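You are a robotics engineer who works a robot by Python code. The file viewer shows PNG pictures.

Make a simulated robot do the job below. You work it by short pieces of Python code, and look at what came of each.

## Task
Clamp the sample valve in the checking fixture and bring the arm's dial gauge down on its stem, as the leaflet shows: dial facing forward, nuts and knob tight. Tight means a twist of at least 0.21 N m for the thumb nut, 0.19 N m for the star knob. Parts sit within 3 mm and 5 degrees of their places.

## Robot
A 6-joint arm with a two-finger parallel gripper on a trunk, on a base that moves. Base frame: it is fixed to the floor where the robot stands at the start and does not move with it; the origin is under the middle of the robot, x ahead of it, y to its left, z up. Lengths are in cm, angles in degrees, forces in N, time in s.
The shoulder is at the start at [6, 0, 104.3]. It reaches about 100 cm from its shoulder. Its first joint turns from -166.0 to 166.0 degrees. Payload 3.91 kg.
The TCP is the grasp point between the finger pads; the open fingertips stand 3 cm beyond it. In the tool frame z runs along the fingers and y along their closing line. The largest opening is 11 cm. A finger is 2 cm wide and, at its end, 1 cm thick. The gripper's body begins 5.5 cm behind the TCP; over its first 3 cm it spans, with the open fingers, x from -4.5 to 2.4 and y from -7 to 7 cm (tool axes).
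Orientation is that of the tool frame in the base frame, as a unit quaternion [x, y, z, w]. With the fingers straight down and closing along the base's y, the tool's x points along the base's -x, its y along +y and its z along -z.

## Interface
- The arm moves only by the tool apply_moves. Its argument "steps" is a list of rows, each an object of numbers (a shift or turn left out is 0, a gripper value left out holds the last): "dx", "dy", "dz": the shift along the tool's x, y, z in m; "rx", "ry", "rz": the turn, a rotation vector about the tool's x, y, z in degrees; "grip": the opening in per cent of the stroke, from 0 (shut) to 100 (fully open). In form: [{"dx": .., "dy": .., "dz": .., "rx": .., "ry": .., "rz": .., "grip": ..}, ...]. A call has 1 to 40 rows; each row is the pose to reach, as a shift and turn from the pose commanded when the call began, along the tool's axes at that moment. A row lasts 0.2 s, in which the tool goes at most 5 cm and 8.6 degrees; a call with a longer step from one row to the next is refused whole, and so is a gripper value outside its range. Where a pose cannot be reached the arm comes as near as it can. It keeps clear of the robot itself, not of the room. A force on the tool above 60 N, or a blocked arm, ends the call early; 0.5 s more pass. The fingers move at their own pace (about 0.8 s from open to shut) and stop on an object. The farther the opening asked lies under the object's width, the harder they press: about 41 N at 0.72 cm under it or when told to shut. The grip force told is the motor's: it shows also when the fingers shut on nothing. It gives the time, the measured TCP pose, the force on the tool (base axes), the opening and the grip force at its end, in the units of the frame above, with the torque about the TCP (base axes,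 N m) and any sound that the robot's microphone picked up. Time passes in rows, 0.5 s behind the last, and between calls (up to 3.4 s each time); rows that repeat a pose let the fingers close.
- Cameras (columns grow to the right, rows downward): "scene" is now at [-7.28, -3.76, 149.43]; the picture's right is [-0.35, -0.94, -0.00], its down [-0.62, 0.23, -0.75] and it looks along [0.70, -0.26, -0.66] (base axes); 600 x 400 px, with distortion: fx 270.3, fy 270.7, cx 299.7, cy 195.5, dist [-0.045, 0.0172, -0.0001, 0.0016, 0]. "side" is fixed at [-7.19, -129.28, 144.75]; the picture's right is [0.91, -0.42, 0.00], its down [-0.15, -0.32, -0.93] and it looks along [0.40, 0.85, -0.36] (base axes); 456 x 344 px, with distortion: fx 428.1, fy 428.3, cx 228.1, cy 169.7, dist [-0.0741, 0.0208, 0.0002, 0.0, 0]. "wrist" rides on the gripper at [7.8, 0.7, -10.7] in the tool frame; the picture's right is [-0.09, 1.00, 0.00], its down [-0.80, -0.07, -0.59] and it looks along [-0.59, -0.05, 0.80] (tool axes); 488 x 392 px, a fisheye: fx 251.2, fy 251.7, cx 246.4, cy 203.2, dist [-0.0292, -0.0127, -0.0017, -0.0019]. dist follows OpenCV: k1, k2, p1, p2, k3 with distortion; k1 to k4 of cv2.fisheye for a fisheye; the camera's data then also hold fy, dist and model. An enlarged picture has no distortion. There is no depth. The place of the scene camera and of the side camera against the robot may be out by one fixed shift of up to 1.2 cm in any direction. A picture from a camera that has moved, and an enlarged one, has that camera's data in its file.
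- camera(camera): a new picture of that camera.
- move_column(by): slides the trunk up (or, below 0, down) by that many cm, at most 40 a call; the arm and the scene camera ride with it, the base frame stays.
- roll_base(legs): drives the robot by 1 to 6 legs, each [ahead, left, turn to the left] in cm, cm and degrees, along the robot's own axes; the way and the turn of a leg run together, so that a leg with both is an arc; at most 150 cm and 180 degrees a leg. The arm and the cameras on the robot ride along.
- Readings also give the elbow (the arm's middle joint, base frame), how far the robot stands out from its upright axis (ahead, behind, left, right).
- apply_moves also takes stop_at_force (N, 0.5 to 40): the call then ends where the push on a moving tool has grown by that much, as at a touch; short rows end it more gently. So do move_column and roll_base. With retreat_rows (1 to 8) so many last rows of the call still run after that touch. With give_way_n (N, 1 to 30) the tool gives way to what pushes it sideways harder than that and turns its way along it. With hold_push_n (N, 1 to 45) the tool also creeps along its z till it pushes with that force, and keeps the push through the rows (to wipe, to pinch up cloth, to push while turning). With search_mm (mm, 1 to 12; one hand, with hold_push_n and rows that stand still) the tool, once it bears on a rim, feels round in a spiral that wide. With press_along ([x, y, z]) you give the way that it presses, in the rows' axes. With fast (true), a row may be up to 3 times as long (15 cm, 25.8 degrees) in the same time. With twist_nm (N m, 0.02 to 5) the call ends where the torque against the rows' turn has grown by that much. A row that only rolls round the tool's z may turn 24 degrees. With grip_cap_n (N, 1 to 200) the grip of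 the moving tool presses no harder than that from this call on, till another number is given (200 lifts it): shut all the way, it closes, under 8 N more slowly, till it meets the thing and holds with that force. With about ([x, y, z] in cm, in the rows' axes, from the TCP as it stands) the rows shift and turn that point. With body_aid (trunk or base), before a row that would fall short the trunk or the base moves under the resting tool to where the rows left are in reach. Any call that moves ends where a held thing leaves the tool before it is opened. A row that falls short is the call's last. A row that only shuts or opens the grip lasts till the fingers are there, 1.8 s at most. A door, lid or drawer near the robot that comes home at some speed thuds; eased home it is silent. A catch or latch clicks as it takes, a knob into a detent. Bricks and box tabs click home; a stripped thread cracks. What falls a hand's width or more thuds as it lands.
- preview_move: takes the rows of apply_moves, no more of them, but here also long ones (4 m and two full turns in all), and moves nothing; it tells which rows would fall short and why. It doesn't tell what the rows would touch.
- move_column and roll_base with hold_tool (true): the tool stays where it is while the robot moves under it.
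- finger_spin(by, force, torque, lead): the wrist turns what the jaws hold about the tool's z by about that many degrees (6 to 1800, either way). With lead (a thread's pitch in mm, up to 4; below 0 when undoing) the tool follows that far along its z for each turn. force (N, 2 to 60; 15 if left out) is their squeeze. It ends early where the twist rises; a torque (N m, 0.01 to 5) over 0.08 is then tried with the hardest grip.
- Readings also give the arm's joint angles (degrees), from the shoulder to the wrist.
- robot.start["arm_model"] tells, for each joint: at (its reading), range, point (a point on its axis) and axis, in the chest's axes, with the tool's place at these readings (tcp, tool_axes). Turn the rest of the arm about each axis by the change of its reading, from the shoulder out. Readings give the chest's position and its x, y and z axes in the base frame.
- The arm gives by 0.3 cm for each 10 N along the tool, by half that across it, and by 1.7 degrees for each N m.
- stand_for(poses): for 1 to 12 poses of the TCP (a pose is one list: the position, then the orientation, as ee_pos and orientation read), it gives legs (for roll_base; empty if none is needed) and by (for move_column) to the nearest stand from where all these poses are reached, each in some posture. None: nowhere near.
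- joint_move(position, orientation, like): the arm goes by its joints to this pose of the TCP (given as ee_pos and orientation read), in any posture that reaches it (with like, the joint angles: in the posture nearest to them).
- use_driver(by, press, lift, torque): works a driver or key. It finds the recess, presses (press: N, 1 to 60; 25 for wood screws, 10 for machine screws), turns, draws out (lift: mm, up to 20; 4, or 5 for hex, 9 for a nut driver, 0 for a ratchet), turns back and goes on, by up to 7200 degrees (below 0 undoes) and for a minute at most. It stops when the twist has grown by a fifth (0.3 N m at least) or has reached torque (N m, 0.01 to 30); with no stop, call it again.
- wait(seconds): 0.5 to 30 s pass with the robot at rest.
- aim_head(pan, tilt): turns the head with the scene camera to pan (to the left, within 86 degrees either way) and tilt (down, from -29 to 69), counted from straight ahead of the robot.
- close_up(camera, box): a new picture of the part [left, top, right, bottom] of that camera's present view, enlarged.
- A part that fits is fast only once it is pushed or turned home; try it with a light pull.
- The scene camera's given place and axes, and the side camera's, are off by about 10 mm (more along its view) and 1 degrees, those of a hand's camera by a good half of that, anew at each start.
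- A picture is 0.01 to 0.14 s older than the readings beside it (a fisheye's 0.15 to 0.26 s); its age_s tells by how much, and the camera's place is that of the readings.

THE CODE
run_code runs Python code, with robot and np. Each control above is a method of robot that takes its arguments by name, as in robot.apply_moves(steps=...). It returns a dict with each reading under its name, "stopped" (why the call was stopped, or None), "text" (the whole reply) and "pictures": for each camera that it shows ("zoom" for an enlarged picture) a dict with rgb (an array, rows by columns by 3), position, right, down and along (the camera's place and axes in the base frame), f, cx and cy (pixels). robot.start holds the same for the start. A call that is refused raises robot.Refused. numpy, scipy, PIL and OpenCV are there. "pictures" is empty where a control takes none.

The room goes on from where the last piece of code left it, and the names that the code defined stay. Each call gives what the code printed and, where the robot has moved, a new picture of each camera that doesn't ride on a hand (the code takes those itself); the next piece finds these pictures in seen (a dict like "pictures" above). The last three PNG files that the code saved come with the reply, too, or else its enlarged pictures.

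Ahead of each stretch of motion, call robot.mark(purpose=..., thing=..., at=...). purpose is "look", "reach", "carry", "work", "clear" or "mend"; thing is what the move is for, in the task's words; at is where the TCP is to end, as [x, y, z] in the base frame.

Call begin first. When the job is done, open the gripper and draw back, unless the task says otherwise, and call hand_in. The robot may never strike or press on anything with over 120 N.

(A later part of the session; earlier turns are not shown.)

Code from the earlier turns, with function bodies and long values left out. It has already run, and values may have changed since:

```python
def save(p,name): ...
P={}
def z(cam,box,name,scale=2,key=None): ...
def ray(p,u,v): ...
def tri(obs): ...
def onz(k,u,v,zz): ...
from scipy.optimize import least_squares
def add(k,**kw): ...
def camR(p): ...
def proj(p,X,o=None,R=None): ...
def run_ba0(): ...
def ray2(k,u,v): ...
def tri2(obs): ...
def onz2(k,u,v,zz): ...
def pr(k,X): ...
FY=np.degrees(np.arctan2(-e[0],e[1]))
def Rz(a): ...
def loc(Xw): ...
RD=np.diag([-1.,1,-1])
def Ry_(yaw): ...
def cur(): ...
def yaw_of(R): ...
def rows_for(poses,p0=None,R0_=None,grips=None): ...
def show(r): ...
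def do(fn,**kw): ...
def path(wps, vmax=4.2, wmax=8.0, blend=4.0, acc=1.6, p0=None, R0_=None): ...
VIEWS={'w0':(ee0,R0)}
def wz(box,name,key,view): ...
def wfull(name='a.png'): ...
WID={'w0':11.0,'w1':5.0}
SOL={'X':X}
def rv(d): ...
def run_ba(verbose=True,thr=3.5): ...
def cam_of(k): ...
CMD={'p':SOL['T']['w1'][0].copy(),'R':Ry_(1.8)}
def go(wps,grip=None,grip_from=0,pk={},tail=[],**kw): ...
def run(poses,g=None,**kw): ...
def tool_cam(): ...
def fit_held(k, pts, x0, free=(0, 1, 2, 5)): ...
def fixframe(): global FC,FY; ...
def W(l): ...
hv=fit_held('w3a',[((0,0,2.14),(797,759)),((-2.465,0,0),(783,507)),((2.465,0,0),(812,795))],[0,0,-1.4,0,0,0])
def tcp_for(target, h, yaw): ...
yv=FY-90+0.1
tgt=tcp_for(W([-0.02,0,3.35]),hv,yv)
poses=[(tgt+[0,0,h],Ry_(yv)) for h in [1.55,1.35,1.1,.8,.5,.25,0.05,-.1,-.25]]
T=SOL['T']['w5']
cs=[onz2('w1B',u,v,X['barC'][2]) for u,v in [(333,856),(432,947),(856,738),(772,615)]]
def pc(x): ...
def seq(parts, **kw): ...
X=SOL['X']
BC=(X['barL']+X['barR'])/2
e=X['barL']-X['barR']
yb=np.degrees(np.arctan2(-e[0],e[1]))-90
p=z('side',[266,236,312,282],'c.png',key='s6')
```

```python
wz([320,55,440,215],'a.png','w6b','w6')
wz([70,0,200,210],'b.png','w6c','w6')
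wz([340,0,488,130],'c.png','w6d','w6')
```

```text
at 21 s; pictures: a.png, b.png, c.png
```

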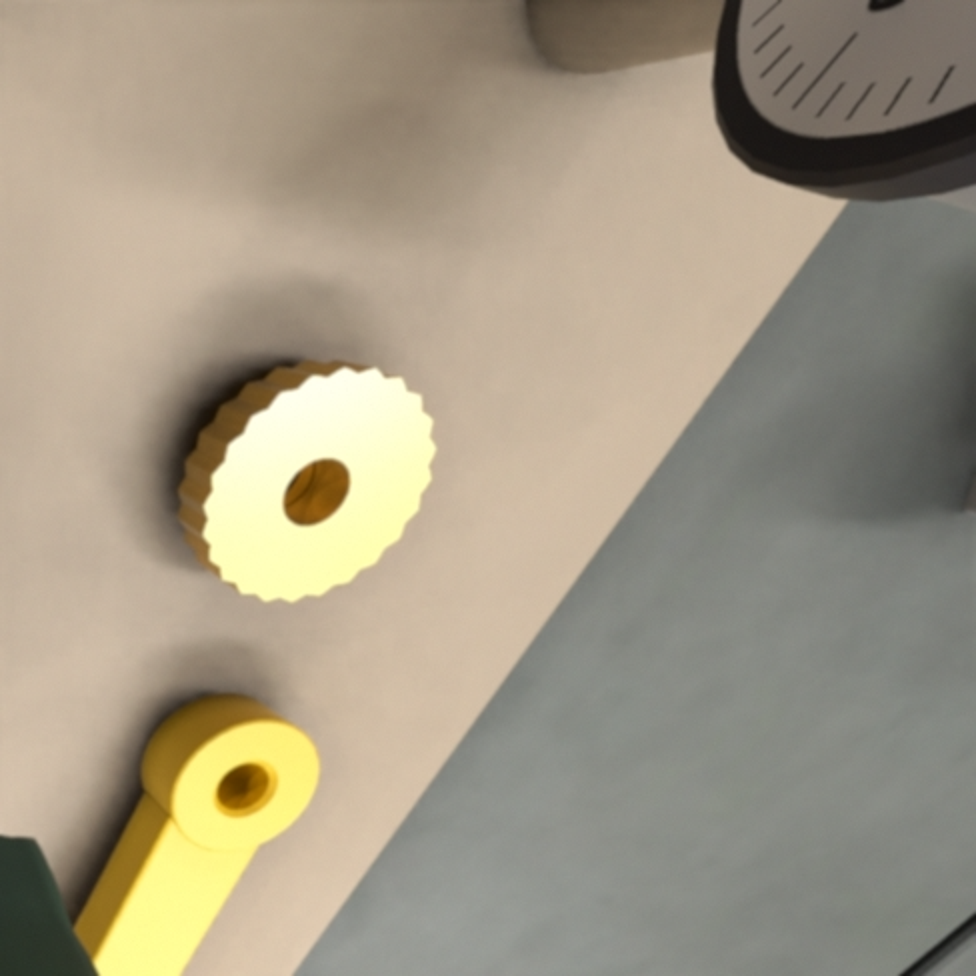

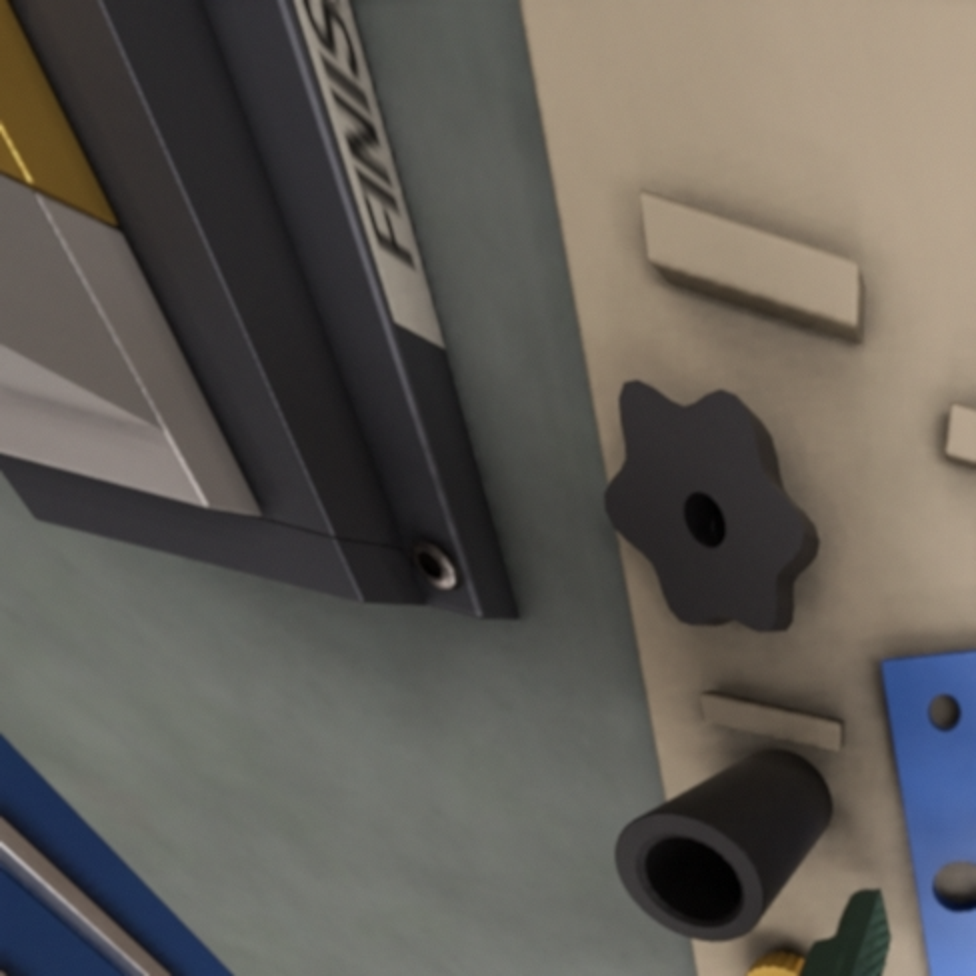

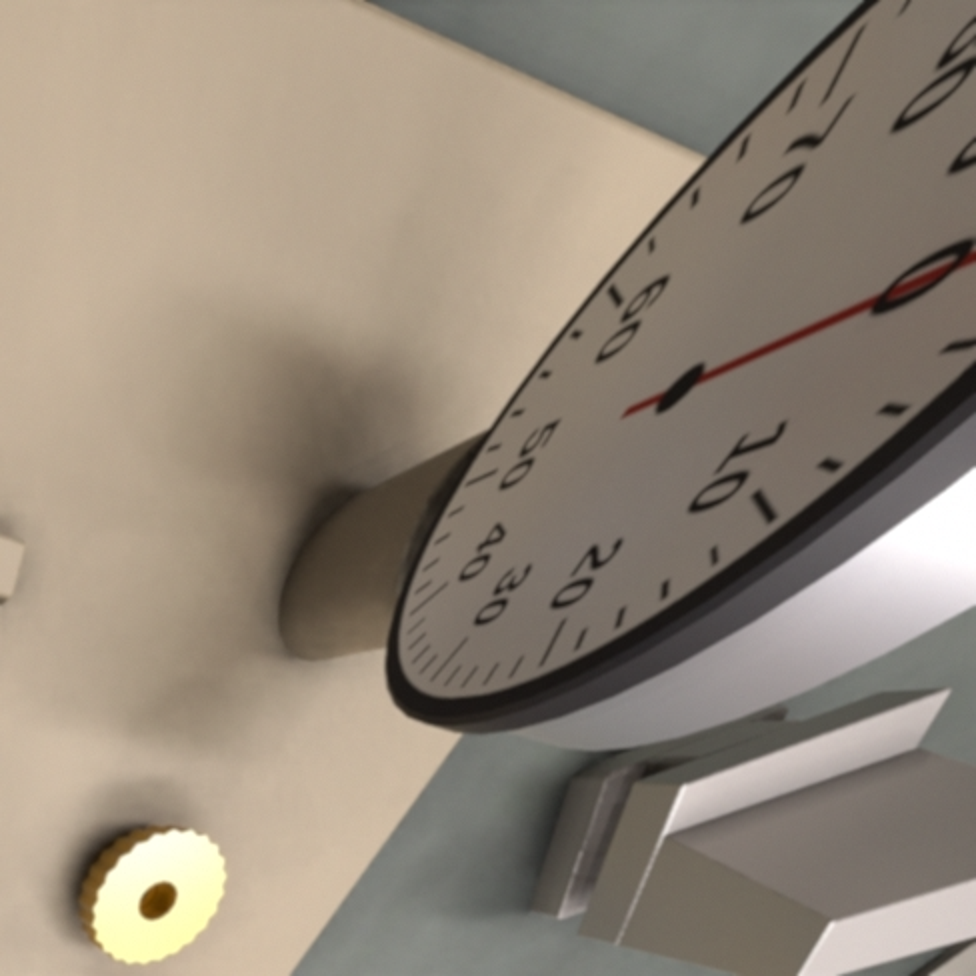

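```python
WID['w6']=4.8
add('w6a',barL=(436,261),barC=(468,607),barR=(489,841),armsm=(947,632),f_mp=(308,614),f_mm=(329,709),f_pp=(615,592))
add('w6b',nutB=(317,491),armsm=(246,789))
add('w6c',knob=(704,519),sleeve=(685,874),barL=(944,712))
add('w6d',nutB=(157,900),dialc=(682,388))
add('cT',dialc=(331,259)); add('sV',dialc=(813,167))
run_ba(verbose=False); fixframe()
X=SOL['X']; BC=(X['barL']+X['barR'])/2; e=X['barL']-X['barR']; yb=np.degrees(np.arctan2(-e[0],e[1]))-90; print(BC,yb,np.linalg.norm(e))
for n in ['barL','barC','barR','sleeve','nutA','nutB','knob','armbig','armsm','tFL','dialc','dialtop']: print(n,X[n])
print(CMD['p'])
print('hole d',np.linalg.norm(onz2('w6a',404,262,BC[2])-onz2('w6a',469,260,BC[2])),np.linalg.norm(onz2('w6a',412,609,BC[2])-onz2('w6a',525,607,BC[2])))
```

```text
wF0 colsh [0.8  3.81]
sfing f_pp [4.57 0.74]
w1V f_pm [2.25 5.95]
w6c sleeve [1.47 5.4 ]
cost 69.03832382689546 mount [-0.41  0.1   0.67  0.21 -0.36 -0.48] sd [0.04 0.03 0.05 0.09 0.1  0.08] finger [0.94 0.07]
w3 tcp [ 43.29 -54.83  98.22] yaw -82.84 tilt [-0.25  0.33] d [-0.02  0.   -0.04  0.1  -0.01 -0.06]
w4 tcp [ 43.15 -54.5   93.47] yaw -82.80 tilt [-0.24  0.28] d [ 0.02 -0.09 -0.13  0.05 -0.02 -0.02]
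w5 tcp [ 43.28 -54.59  91.68] yaw -83.31 tilt [0.2  0.12] d [-0.01  0.01 -0.03  0.03  0.04  0.04]
w6 tcp [ 60.24 -25.95  91.21] yaw -66.85 tilt [-0.34  0.09] d [ 0.08 -0.14 -0.06  0.   -0.01  0.15]
FC [ 43.26 -54.71  86.71] FY 6.779357172929028 [6.88 6.82 6.74 6.75 6.86 6.62]
[ 60.23 -25.94  86.62] -67.00639744089258 11.181261883336674
barL [ 58.05 -20.79  86.62]
barC [ 60.21 -25.91  86.62]
barR [ 62.42 -31.09  86.62]
sleeve [ 53.61 -24.96  92.28]
nutA [ 54.58 -32.6   87.32]
nutB [ 66.27 -19.11  87.32]
knob [ 52.13 -18.74  88.06]
armbig [ 68.76 -31.75  88.5 ]
armsm [ 68.21 -23.35  87.25]
tFL [ 47.9  -10.25  85.7 ]
dialc [ 65.44 -13.18  91.99]
dialtop [ 66.54 -13.08  95.75]
[ 60.25 -25.94  91.  ]
hole d 0.941008502764429 2.046013559903333
at 21 s; pictures: none, as the robot has not moved
```

```python
CMD['p']=SOL['T']['w6'][0].copy()
r=go([((BC[0],BC[1],88.92),yb)],pk=dict(vmax=1.2,acc=.6),tail=[0],grip_cap_n=30)
wz([150,20,350,260],'a.png','w7a','w7')
p=z('side',[255,180,310,220],'b.png',key='s7'); p['view']='side'
```

```text
t 23.8 pos [60.23, -25.79, 88.92] yaw -67.00 tilt [-0.13  0.22] F [-1.4, -0.9, 5.2] T [0.21, 0.04, 0.06] w 3.13 ff 24.5 J [19.3, 54.5, 0.0, 68.3, 0.1, 57.2, 47.5] stop None
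    ["joints allow a turn about the tool's z of: [120.0, -220.0]"]
at 24 s; pictures: scene, side, a.png, b.png
```

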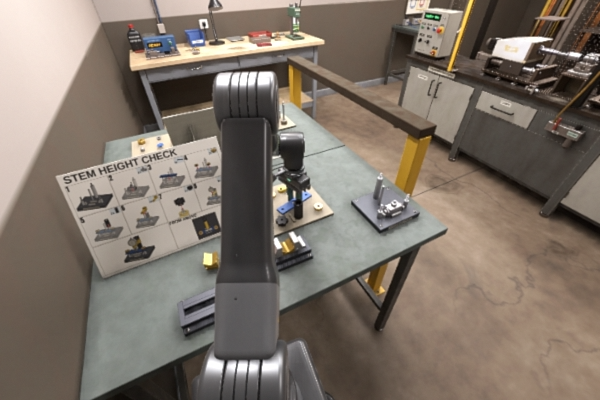

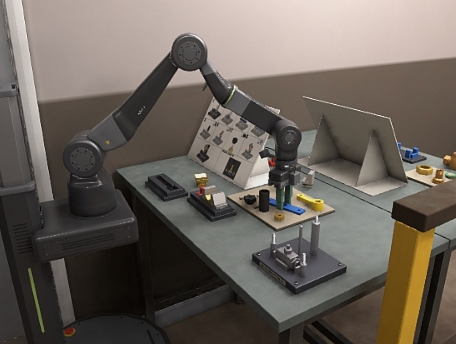

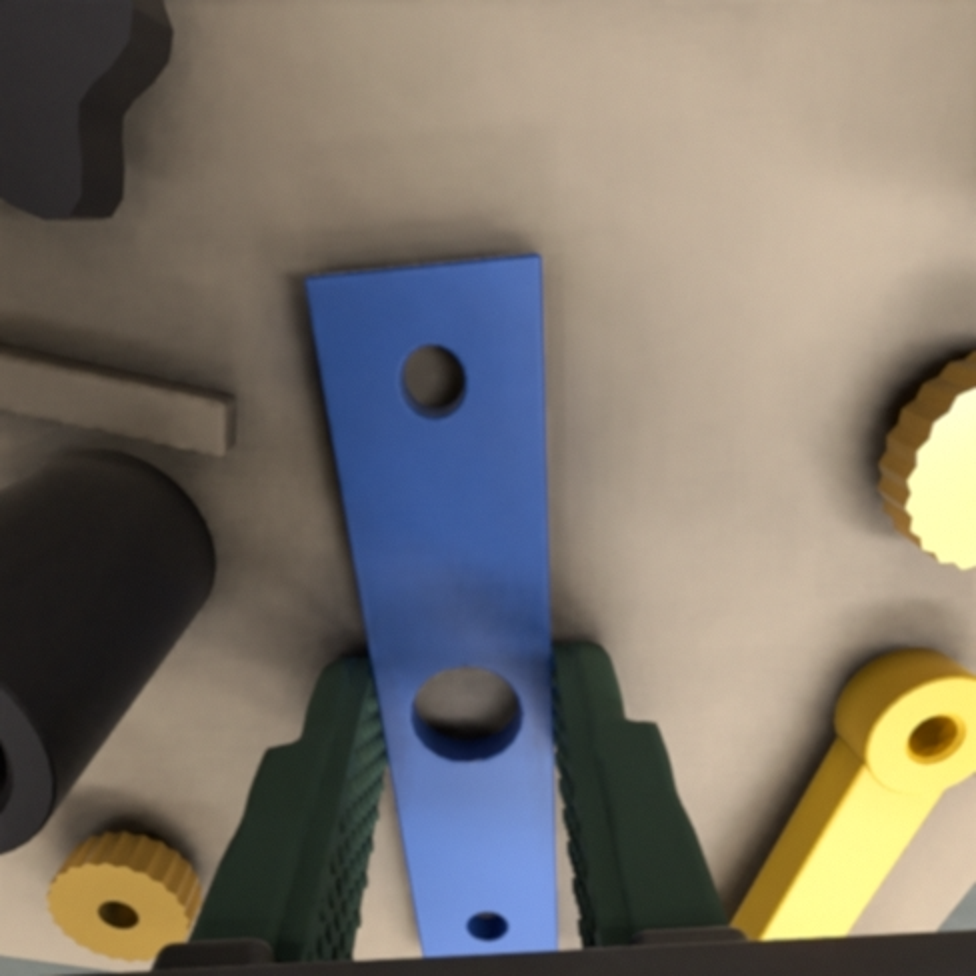

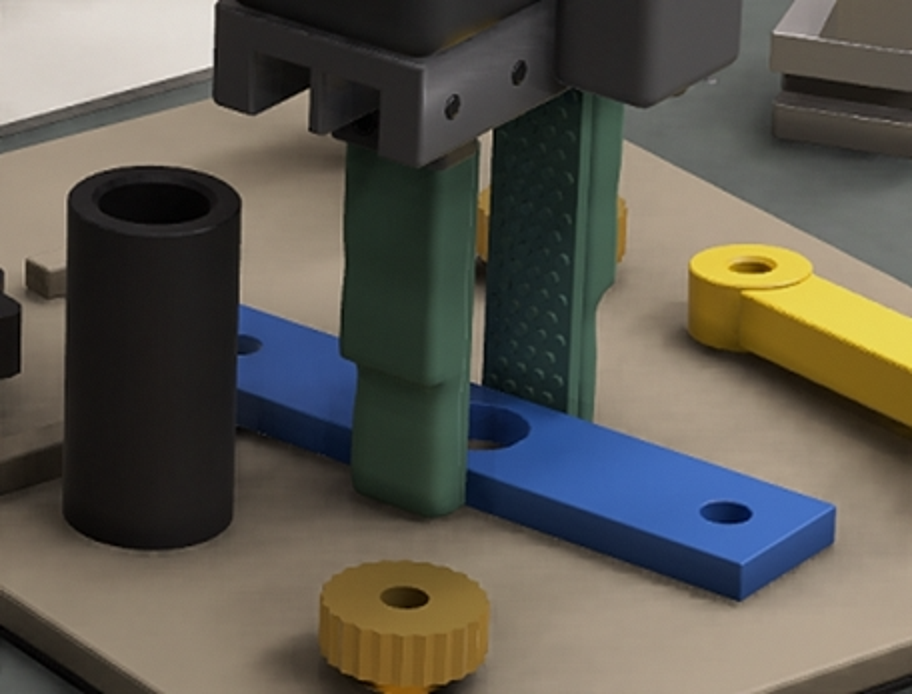

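```python
BARP=[((-5.59,0,0),(433,381)),((0,0,0),(467,713)),((5.59,0,0),(487,926))]
hb=fit_held('w7a',BARP,[0,0,-2.3,0,0,0])
yv=FY-90-hb[5]
tgt=tcp_for(W([0,0,5.86+0.9+0.6]),hb,yv); print(tgt)
robot.mark(purpose='carry',thing='clamp bar',at=list(tgt-[0,0,3.1]))
r=go([((BC[0]-.3,BC[1]-.3,103),yb),((tgt[0],tgt[1]+1,103),yv),(tgt+[0,0,2],yv),(tgt,yv)],pk=dict(blend=6,acc=1.3))
wfull()
wz([170,20,420,260],'b.png','w8a','w8')
p=z('side',[260,222,316,272],'c.png',key='s8'); p['view']='side'
```

```text
held [ 0.02 -0.01 -2.35  0.    0.   -0.11] res [ 0.2  -0.55 -0.54  1.82  0.33 -1.37]
[ 43.27 -54.69  96.43]
t 27.4 pos [43.18, -54.56, 96.34] yaw -83.11 tilt [-0.32 -0.02] F [0.3, 0.1, -2.0] T [0.01, -0.06, -0.03] w 3.13 ff 24.1 J [50.0, 55.9, 0.0, 51.8, -0.2, 72.4, 33.2] stop None
    ["joints allow a turn about the tool's z of: [140.0, -200.0]"]
cam in tool [  7.63   0.85 -10.55]
at 27 s; pictures: scene, side, a.png, b.png, c.png
```

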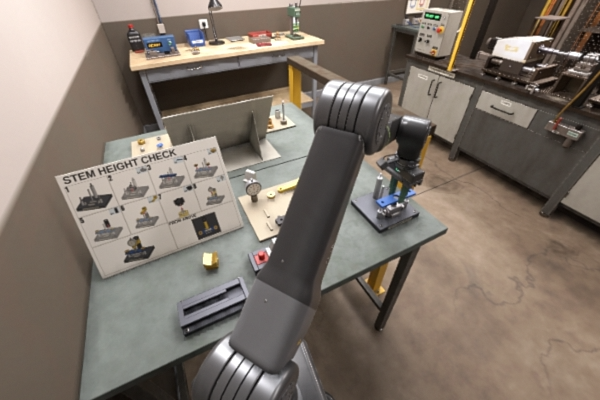

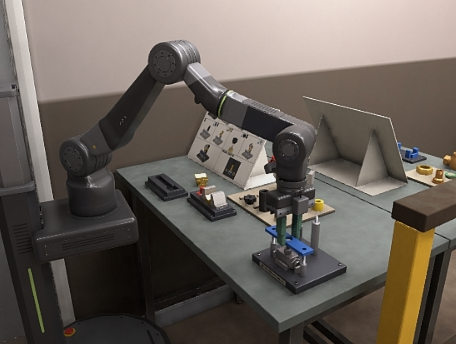

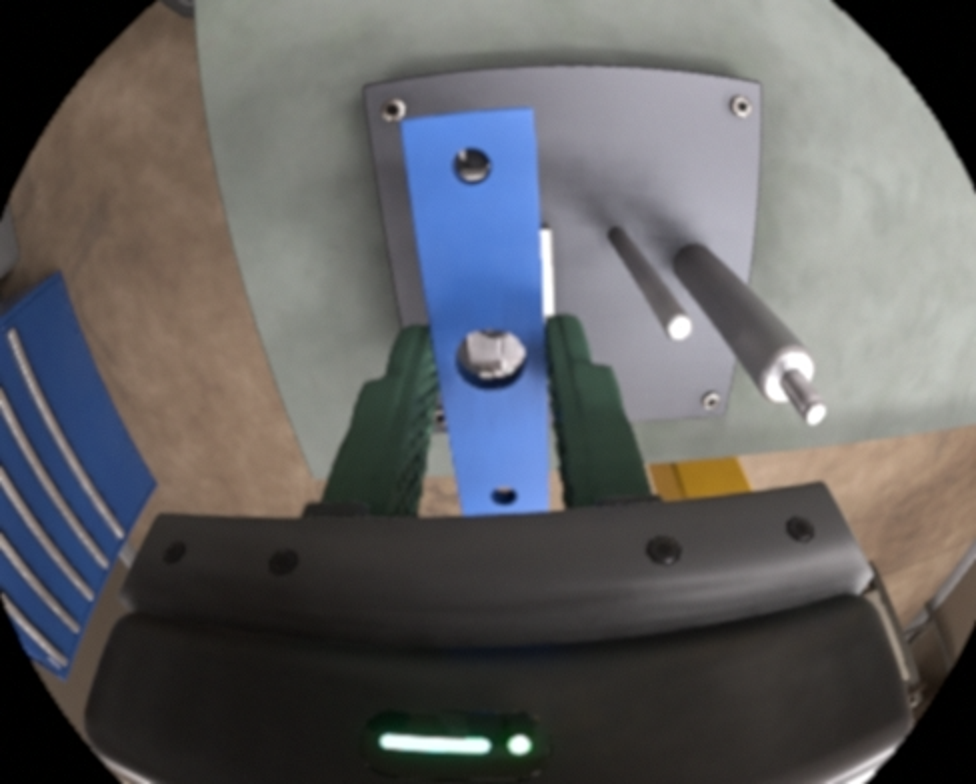

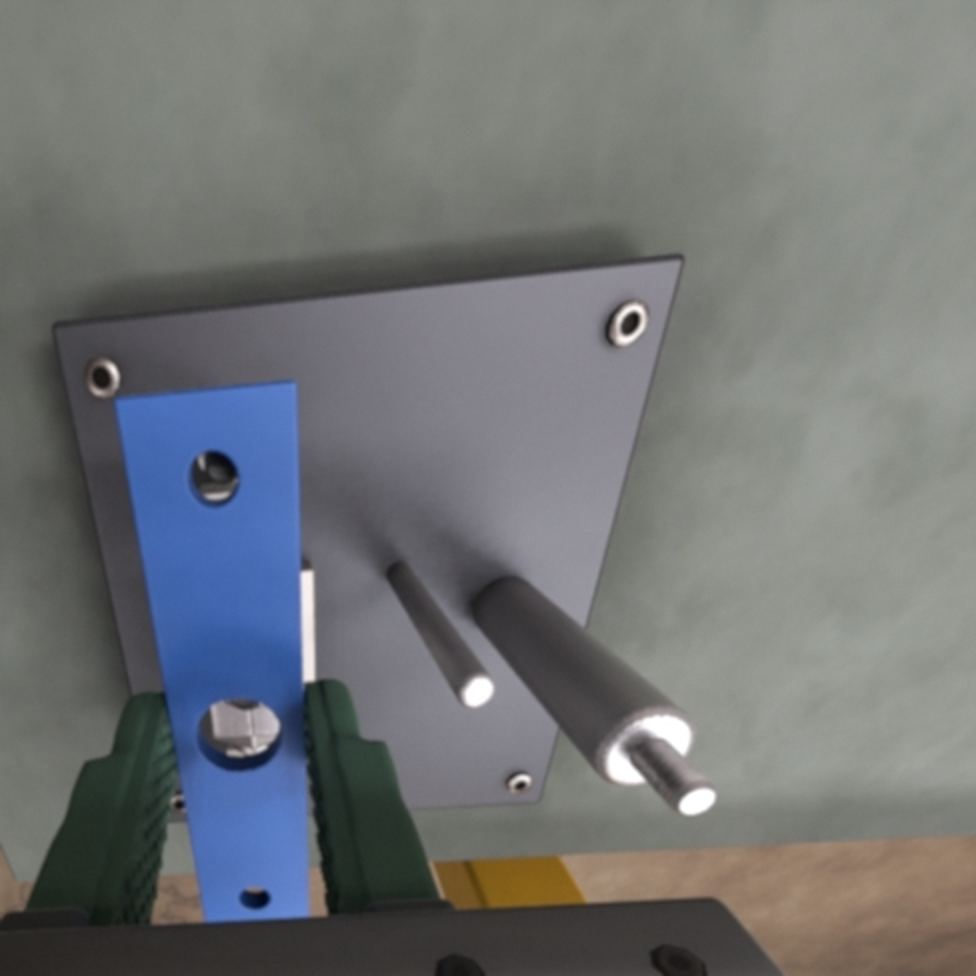

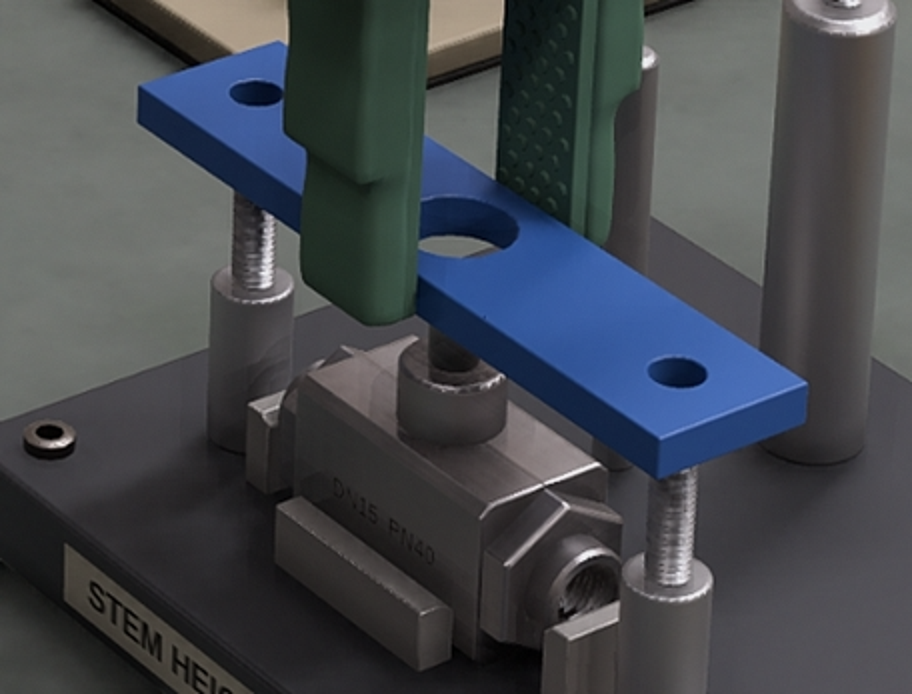

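```python
def locate(view,obs,verbose=True):
    mt,mR=SOL['M']; X=SOL['X']; p0,Rr=VIEWS[view]
    def pose(x): return p0+x[:3],rv(x[3:])@Rr
    def res(x):
        t,R=pose(x); out=[]
        for k,d in obs.items():
            for n,uv in d.items(): out+=list((proj(P[k],X[n],t+R@mt,R@mR)[0]-uv)/1.2)
        return np.array(out+list(x[:3]/.15)+list(x[3:]/.12))
    s=least_squares(res,np.zeros(6),loss='soft_l1',f_scale=2); t,R=pose(s.x)
    SOL['T'][view]=(t,R); SOL['Cm'][view]=(t+R@mt,R@mR)
    print(view,'tcp',t,'yaw %.2f'%yaw_of(R),'tilt',np.degrees(R[:2,2]),'cmd',CMD['p'],'res',np.round(s.fun[:-6]*1.2,1))
    return t,R
T=locate('w8',{'w8a':dict(FL=(102,377),BL=(630,323),BR=(520,783),pin=(477,690),col=(697,800),cFL=(55,325),cBL=(682,258),cBR=(541,800))})
hb2=fit_held('w8a',[((-5.59,0,0),(214,478)),((0,0,0),(240,735)),((5.59,0,0),(255,898))],[0,0,-2.3,0,0,0])
print(loc(T[0]+T[1]@RD@hb2[:3]),yaw_of(T[1])+hb2[5]+90-FY)
for a,b in [((214,478),(256,92)),((255,898),(677,371))]:
    q=tri2([('w8a',*a),('s8',*b)]); print(loc(q[0]),q[1])
```

```text
w8 tcp [ 43.14 -54.72  96.39] yaw -83.16 tilt [-0.34 -0.03] cmd [ 43.27 -54.69  96.43] res [ 0.1 -0.4 -0.2 -0.6  0.2  0.2  0.3  0.4 -0.1 -0.2  0.1  0.5  0.4  0.2
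 -1.6  0.6]
held [ 0.01  0.01 -2.33  0.    0.   -0.14] res [ 0.2  -0.22 -0.52  0.72  0.32 -0.54]
[-0.12 -0.02  7.35] -0.08017209607791909
[-0.11  5.54  7.22] [0.02, 0.02]
[-0.14 -5.72  7.26] [0.01, 0.01]
at 27 s; pictures: none, as the robot has not moved
```

```python
CMD['p']=T[0].copy()
tgt=tcp_for(W([0,0.02,3.32+0.9]),hb2,yv); print(tgt)
poses=[(tgt+[0,0,h],Ry_(yv)) for h in [2.95,2.75,2.55,2.3,2.0,1.6,1.2,.8,.45,.2,0,-.15,-.3]]
r=run(poses,stop_at_force=7)
wz([170,20,420,260],'a.png','w9a','w9')
p=z('side',[260,222,316,272],'b.png',key='s9'); p['view']='side'
```

```text
[ 43.24 -54.68  93.27]
t 30.2 pos [43.31, -54.55, 93.22] yaw -83.11 tilt [-0.25  0.07] F [-1.6, -1.1, 5.1] T [0.15, -0.01, 0.02] w 3.13 ff 24.1 J [49.9, 58.0, 0.0, 53.0, -0.1, 69.2, 33.3] stop None
    ["joints allow a turn about the tool's z of: [140.0, -200.0]"]
at 30 s; pictures: scene, side, a.png, b.png
```

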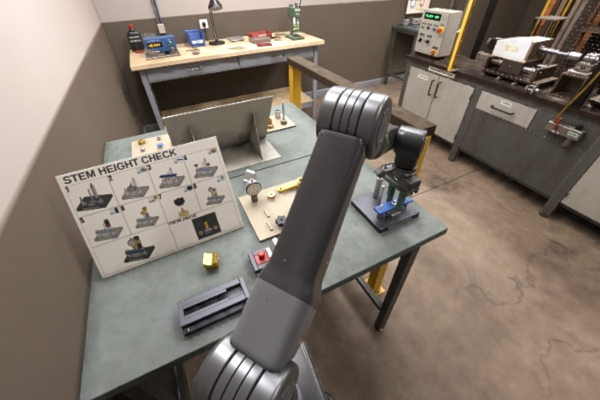

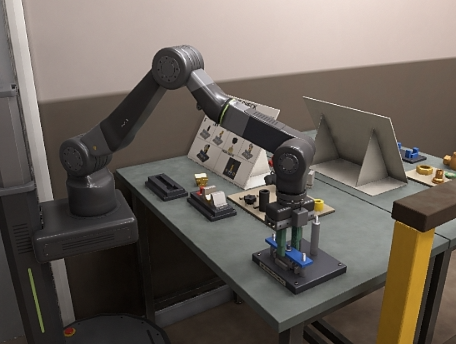

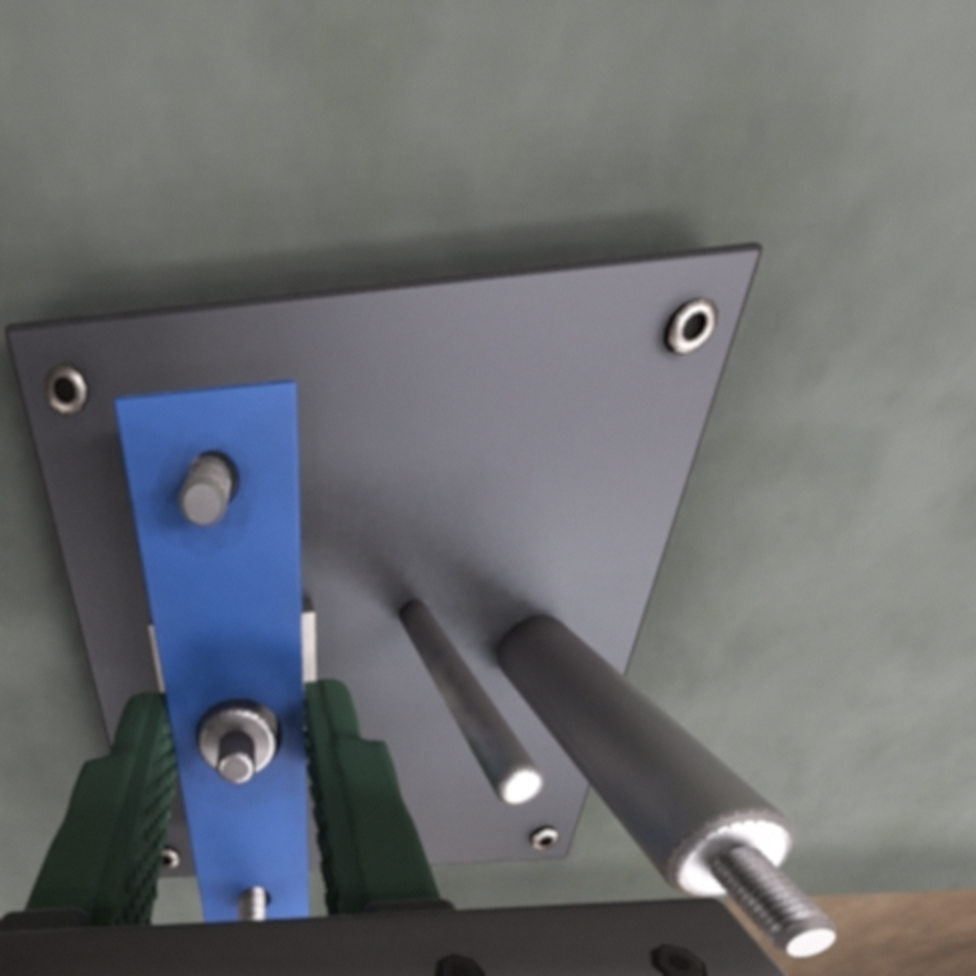

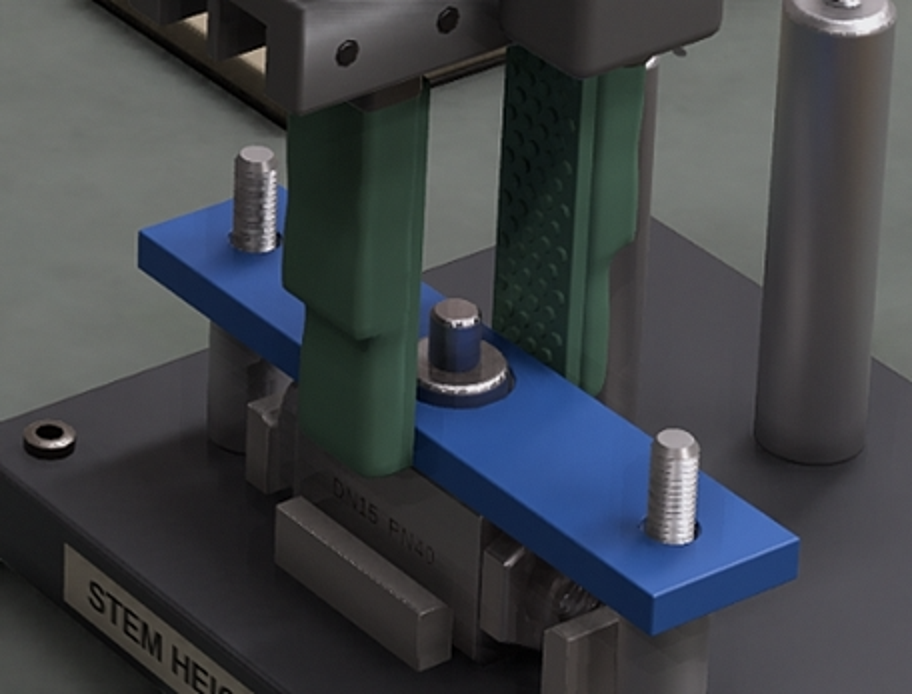

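```python
T=locate('w9',{'w9a':dict(FL=(66,389),BL=(694,326),BR=(545,839),pin=(521,785),col=(811,941),studL=(204,504),cFL=(8,329),cBL=(760,247),cBR=(567,856))})
hb3=fit_held('w9a',[((-5.59,0,0),(214,478)),((0,0,0),(240,735)),((5.59,0,0),(255,898))],[0,0,-2.3,0,0,0])
print(loc(T[0]+T[1]@RD@hb3[:3]))
X=SOL['X']; NA=X['nutA'].copy()
robot.mark(purpose='clear',thing='clamp bar',at=[43.3,-54.6,101])
seq([('grip',4.5)])
robot.mark(purpose='reach',thing='thumb nut',at=[NA[0],NA[1],89.25])
r=go([((43.25,-54.6,103.5),yv),((NA[0]-.5,NA[1]-1,102),yv),((NA[0],NA[1],94),yv),((NA[0],NA[1],91.3),yv)],pk=dict(blend=5,acc=1.3))
wfull()
wz([130,20,420,260],'b.png','w10a','w10')
wz([205,140,285,220],'c.png','w10b','w10')
```

```text
w9 tcp [ 43.33 -54.57  93.2 ] yaw -83.15 tilt [-0.27 -0.02] cmd [ 43.24 -54.68  92.97] res [-0.5  0.3  0.1 -0.6  0.8 -0.1  0.8  0.5  0.1 -0.3 -1.  -0.8  0.7 -0.1
 -0.1  1.4 -1.  -0.1]
held [ 0.01  0.01 -2.33  0.    0.   -0.14] res [ 0.2  -0.22 -0.52  0.72  0.32 -0.54]
[0.09 0.12 4.15]
t 31.4 pos [43.34, -54.65, 93.25] yaw -83.11 tilt [-0.33  0.14] F [0.6, -0.9, -0.6] T [0.0, 0.0, 0.01] w 4.48 ff 0.0 J [49.8, 58.0, 0.0, 52.9, -0.2, 69.3, 33.3] stop None
    ['mean force: [-0.14, -0.25, -0.46]', "joints allow a turn about the tool's z of: [140.0, -200.0]"]
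t 34.6 pos [54.94, -32.53, 91.16] yaw -83.27 tilt [-0.09  0.08] F [0.5, 0.2, -1.1] T [-0.02, -0.02, 0.04] w 4.48 ff 0.0 J [27.3, 51.1, 0.0, 71.0, -0.1, 57.9, 55.9] stop None
    ["joints allow a turn about the tool's z of: [110.0, -220.0]"]
cam in tool [  7.71   0.72 -10.74]
at 35 s; pictures: scene, side, a.png, b.png, c.png
```

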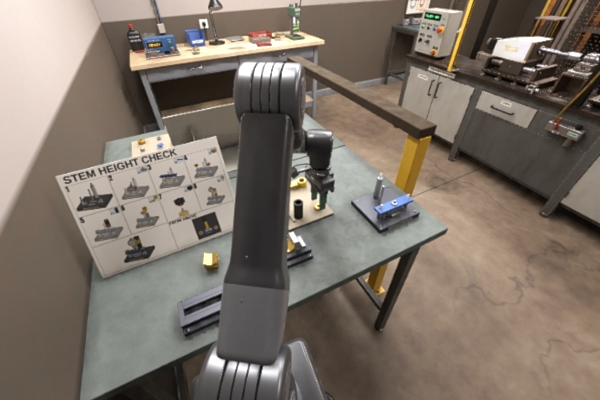

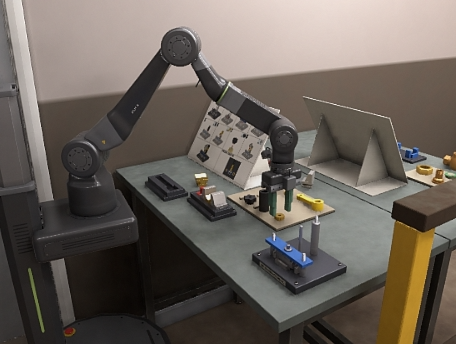

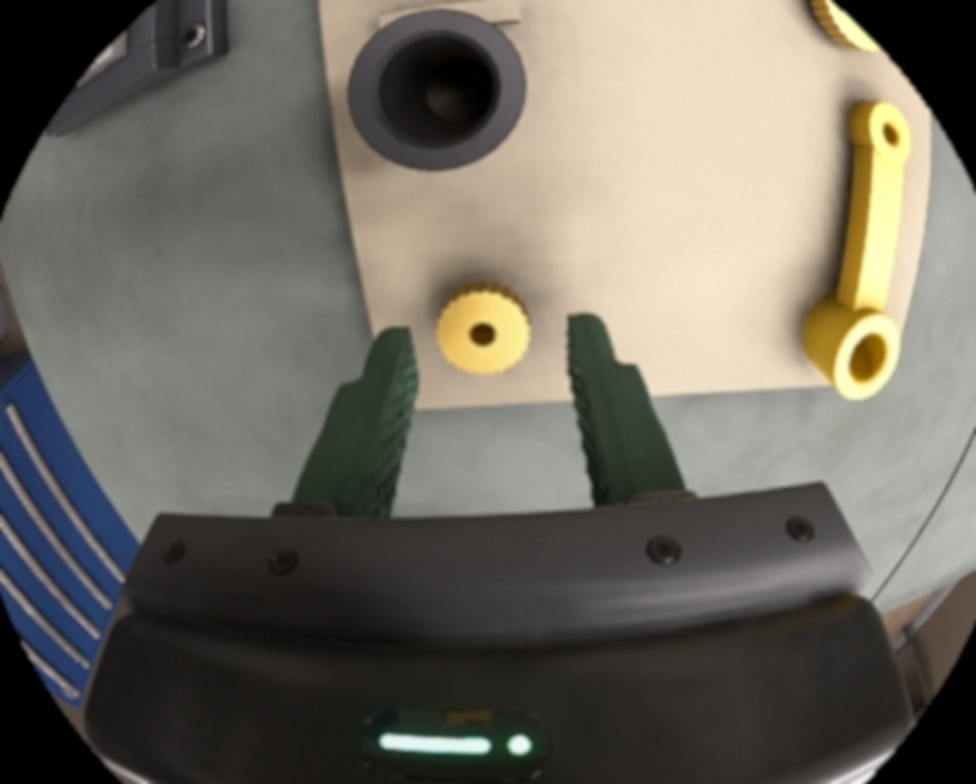

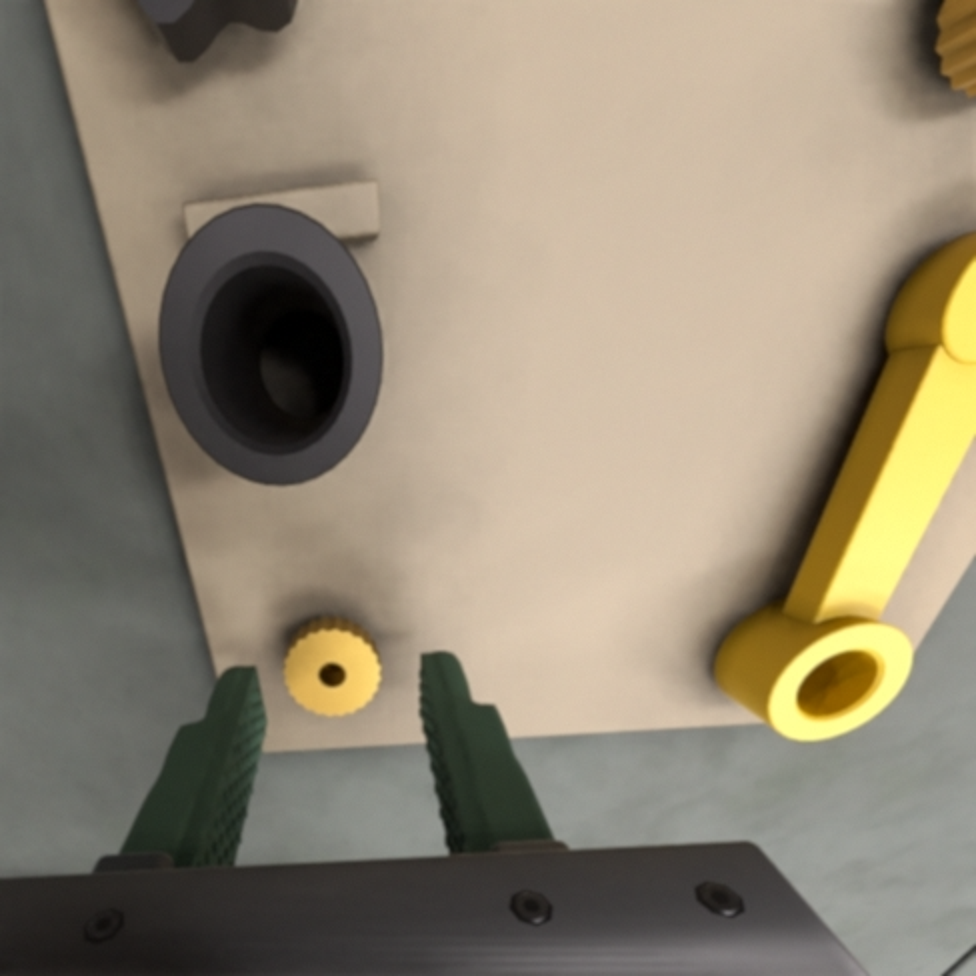

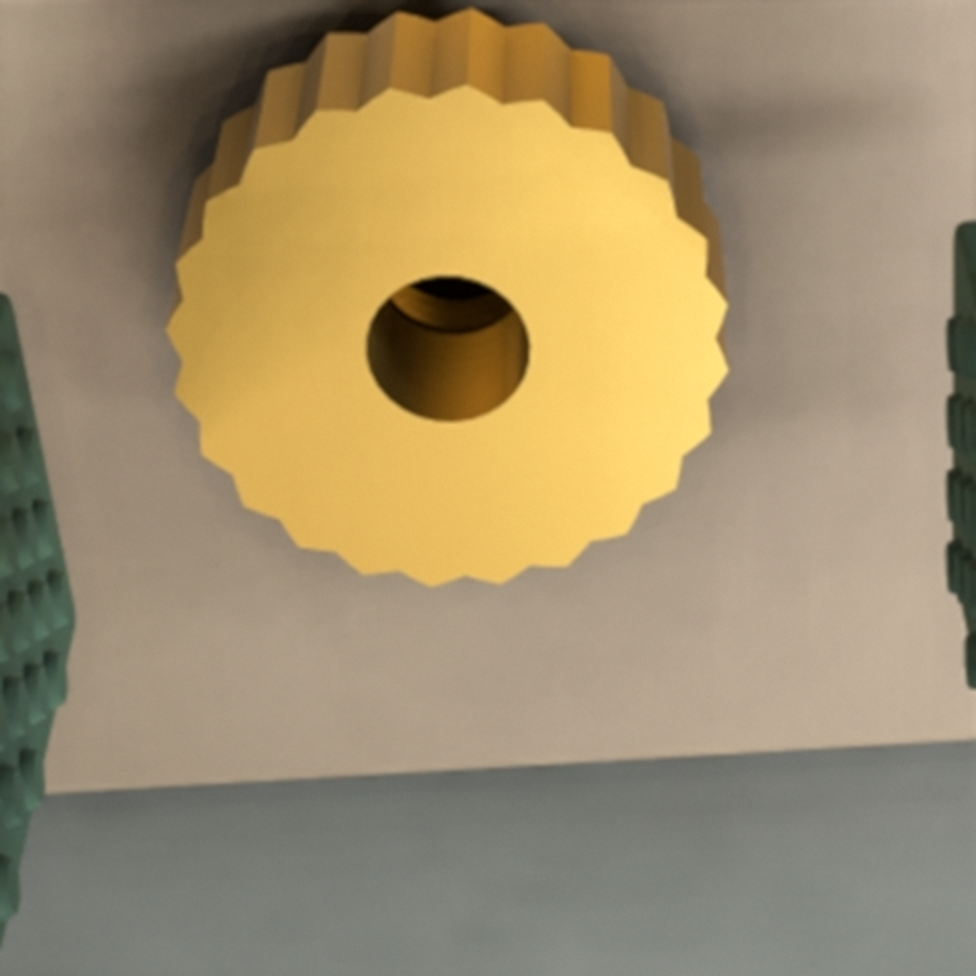

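```python
def circ(k,pts,zz):
    Q=np.array([onz2(k,u,v,zz)[:2] for u,v in pts]); A=np.c_[2*Q,np.ones(len(Q))]; s=np.linalg.lstsq(A,(Q**2).sum(1),rcond=None)[0]
    rr=np.sqrt(s[2]+s[0]**2+s[1]**2); return np.array([s[0],s[1],zz]),rr,np.abs(np.linalg.norm(Q-s[:2],axis=1)-rr).max()
T=locate('w10',{'w10b':dict(nutA=(449,349)),'w10a':dict(armbig=(840,683),sleeve=(274,358))})
nutpts=[(166,330),(178,263),(316,110),(394,87),(467,85),(612,133),(728,305),(729,370),(677,489),(568,567),(432,587),(301,548),(201,455)]
print(circ('w10b',nutpts,NA[2])); print(circ('w10b',[(366,348),(531,347),(449,275),(449,422)],NA[2]))
slp=[(160,335),(383,355),(262,204),(280,485)]
print(circ('w10a',slp,X['sleeve'][2]),circ('w10a',[(201,352),(351,358),(268,265),(278,444)],X['sleeve'][2]-.15),X['sleeve'])
print(circ('w10a',[(797,700),(883,668),(852,650),(826,718)],X['armbig'][2]),X['armbig'])
print(T[1].T@(NA-T[0]))
```

```text
w10 tcp [ 54.83 -32.53  91.31] yaw -83.28 tilt [0.   0.02] cmd [ 54.58 -32.6   91.3 ] res [ 1.4  0.2 -3.6  2.1 -7.2 -1.5]
(array([ 54.57, -32.61,  87.32]), np.float64(1.4990658835532338), np.float64(0.006232866470684328))
(array([ 54.57, -32.61,  87.32]), np.float64(0.4382139261527814), np.float64(6.588616794073188e-05))
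(array([ 53.69, -25.02,  92.28]), np.float64(1.5572844088267015), np.float64(0.0010350852961769075)) (array([ 53.73, -25.01,  92.13]), np.float64(1.0444709044193168), np.float64(0.027812688134828623)) [ 53.61 -24.96  92.28]
(array([ 68.84, -31.76,  88.5 ]), np.float64(1.0790541909950095), np.float64(0.03618820113195009)) [ 68.76 -31.75  88.5 ]
[-0.05 -0.26  3.99]
at 35 s; pictures: none, as the robot has not moved
```

```python
CMD['p']=T[0].copy()
r=go([((NA[0],NA[1],90.3),yv),((NA[0],NA[1],89.3),yv)],pk=dict(vmax=1.0,acc=.5),tail=[0],grip_cap_n=20)
wz([205,145,285,225],'a.png','w11b','w11')
p=z('side',[265,200,295,225],'b.png',key='s11'); p['view']='side'
```

```text
t 37.2 pos [54.52, -32.67, 89.19] yaw -83.03 tilt [-0.09  0.08] F [-0.7, -0.4, 0.1] T [-0.01, 0.01, 0.02] w 2.9 ff 17.7 J [27.5, 52.6, 0.0, 71.9, 0.1, 55.5, 55.5] stop None
    ["joints allow a turn about the tool's z of: [110.0, -220.0]"]
at 37 s; pictures: scene, side, a.png, b.png
```

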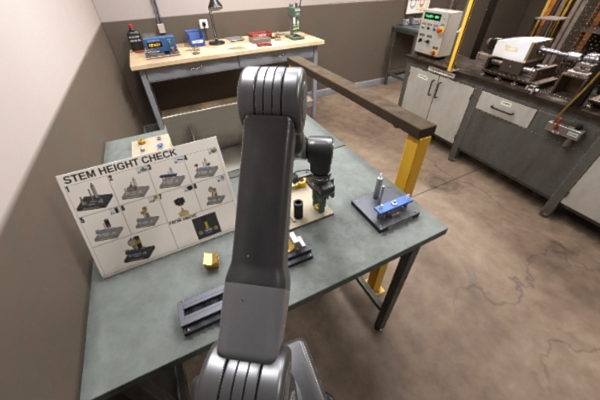

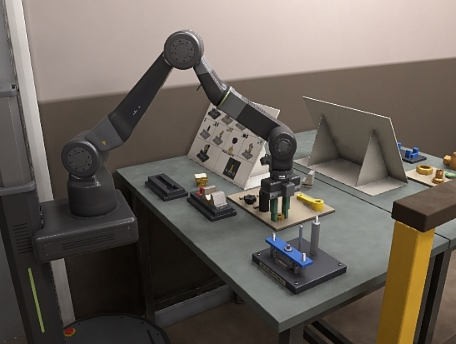

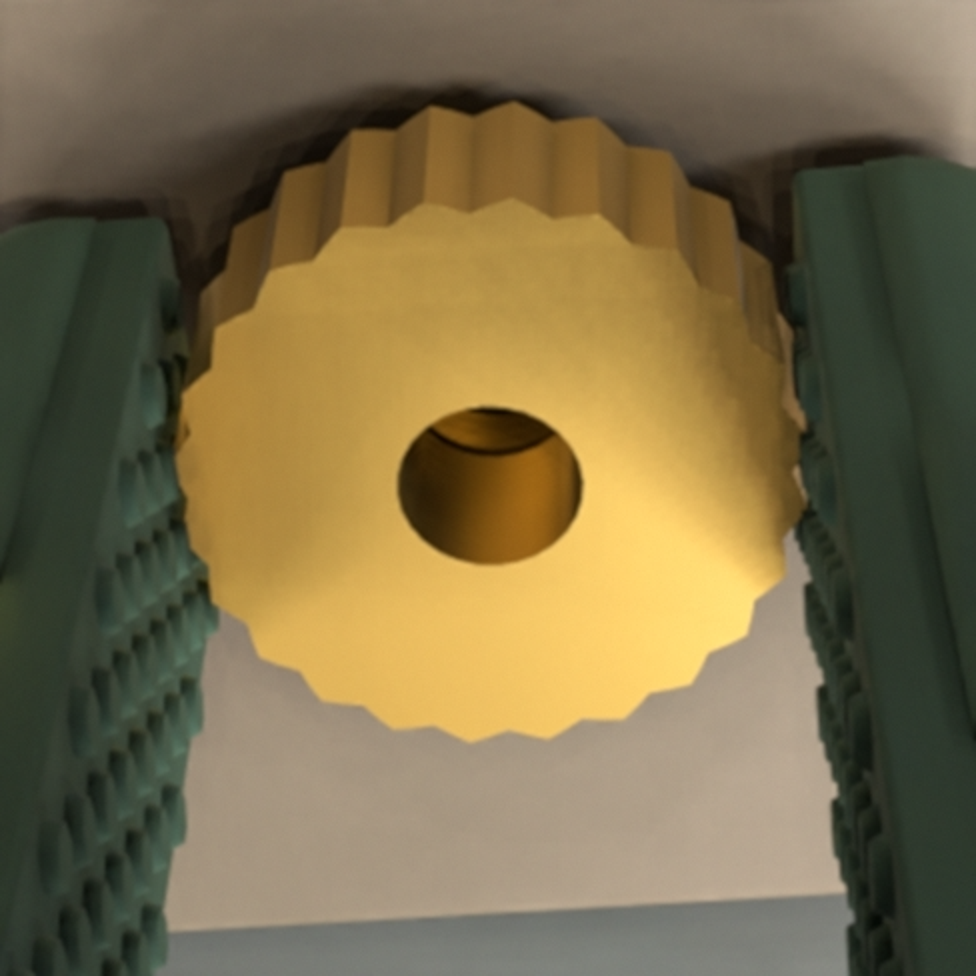

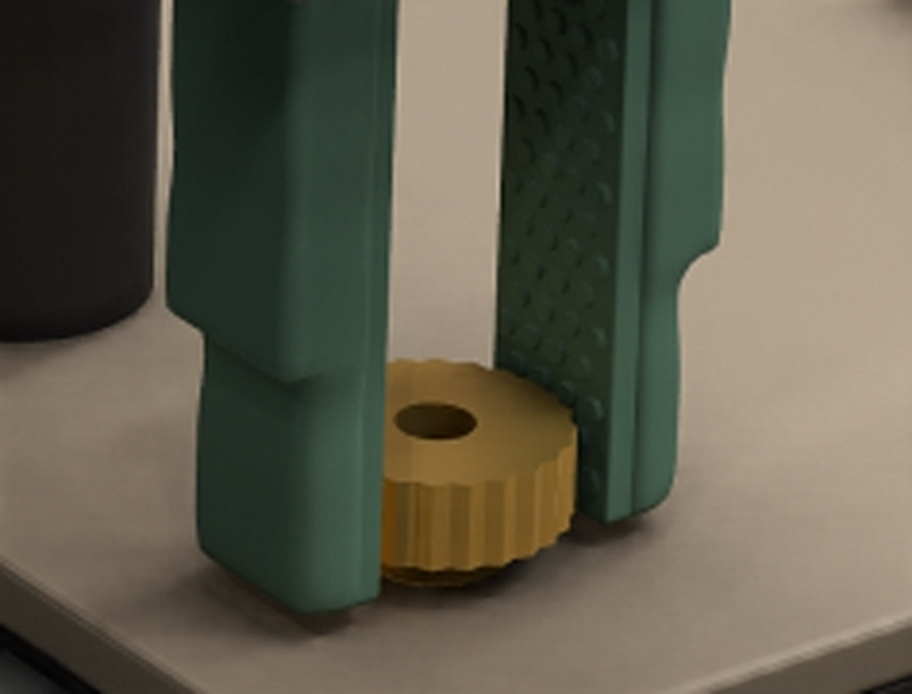

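```python
def held_circ(k,sets,z0=-2):
    # sets: list of (radius, dz, pixel points) on horizontal circles with one axis; returns centre in the hand (z-up frame)
    mt,mR=SOL['M']; p=P[k]
    def bp(u,v,zz):
        s=p['scale']; d=mR@np.array([((u+.5)/s-.5-p['cx'])/p['f'],((v+.5)/s-.5-p['cy'])/p['f'],1]); o=RD@mt; d=RD@d
        return o+d*(zz-o[2])/d[2]
    def res(x): return np.array([np.linalg.norm(bp(u,v,x[2]+dz)[:2]-x[:2])-rr for rr,dz,pts in sets for u,v in pts])
    s=least_squares(res,[0,0,z0]); print('held',s.x,'maxres %.3f'%np.abs(s.fun).max()); return s.x
hn=held_circ('w11b',[(1.5,0,[(513,198),(424,203),(599,213),(341,227),(215,327),(258,655),(321,700),(393,730),(471,743),(549,740),(625,719),(691,684),(747,636),(783,579)]),(.438,0,[(398,485),(584,484),(490,405),(492,565)])])
X=SOL['X']; SR=X['studR'].copy(); SL=X['studL'].copy(); print(SR,SL)
tgt=tcp_for(SR+[0,0,1.62+0.6],hn,yv); print(tgt)
robot.mark(purpose='carry',thing='thumb nut',at=list(tgt-[0,0,.8]))
CMD['p']=np.array([NA[0],NA[1],87.32])-Rz(yv)@hn
r=go([((NA[0]-.5,NA[1]-.5,102.5),yv),((41.5,-52,102.5),yv),(tgt+[0,0,3],yv),(tgt,yv)],pk=dict(blend=6,acc=1.3))
wfull()
wz([170,10,420,260],'b.png','w12a','w12')
p=z('side',[283,232,323,272],'c.png',key='s12'); p['view']='side'
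```

```text
held [-0.03 -0.01 -1.84] maxres 0.010
[ 43.93 -60.28  92.61] [ 42.59 -49.14  92.61]
[ 43.95 -60.3   96.67]
t 40.6 pos [43.88, -60.24, 96.77] yaw -83.03 tilt [-0.09  0.08] F [0.6, -0.1, 0.6] T [0.0, -0.02, 0.01] w 2.9 ff 17.1 J [52.6, 62.8, 0.0, 36.7, 0.0, 80.5, 30.6] stop None
    ["joints allow a turn about the tool's z of: [140.0, -200.0]"]
cam in tool [  7.66   0.69 -10.72]
at 41 s; pictures: scene, side, a.png, b.png, c.png
```

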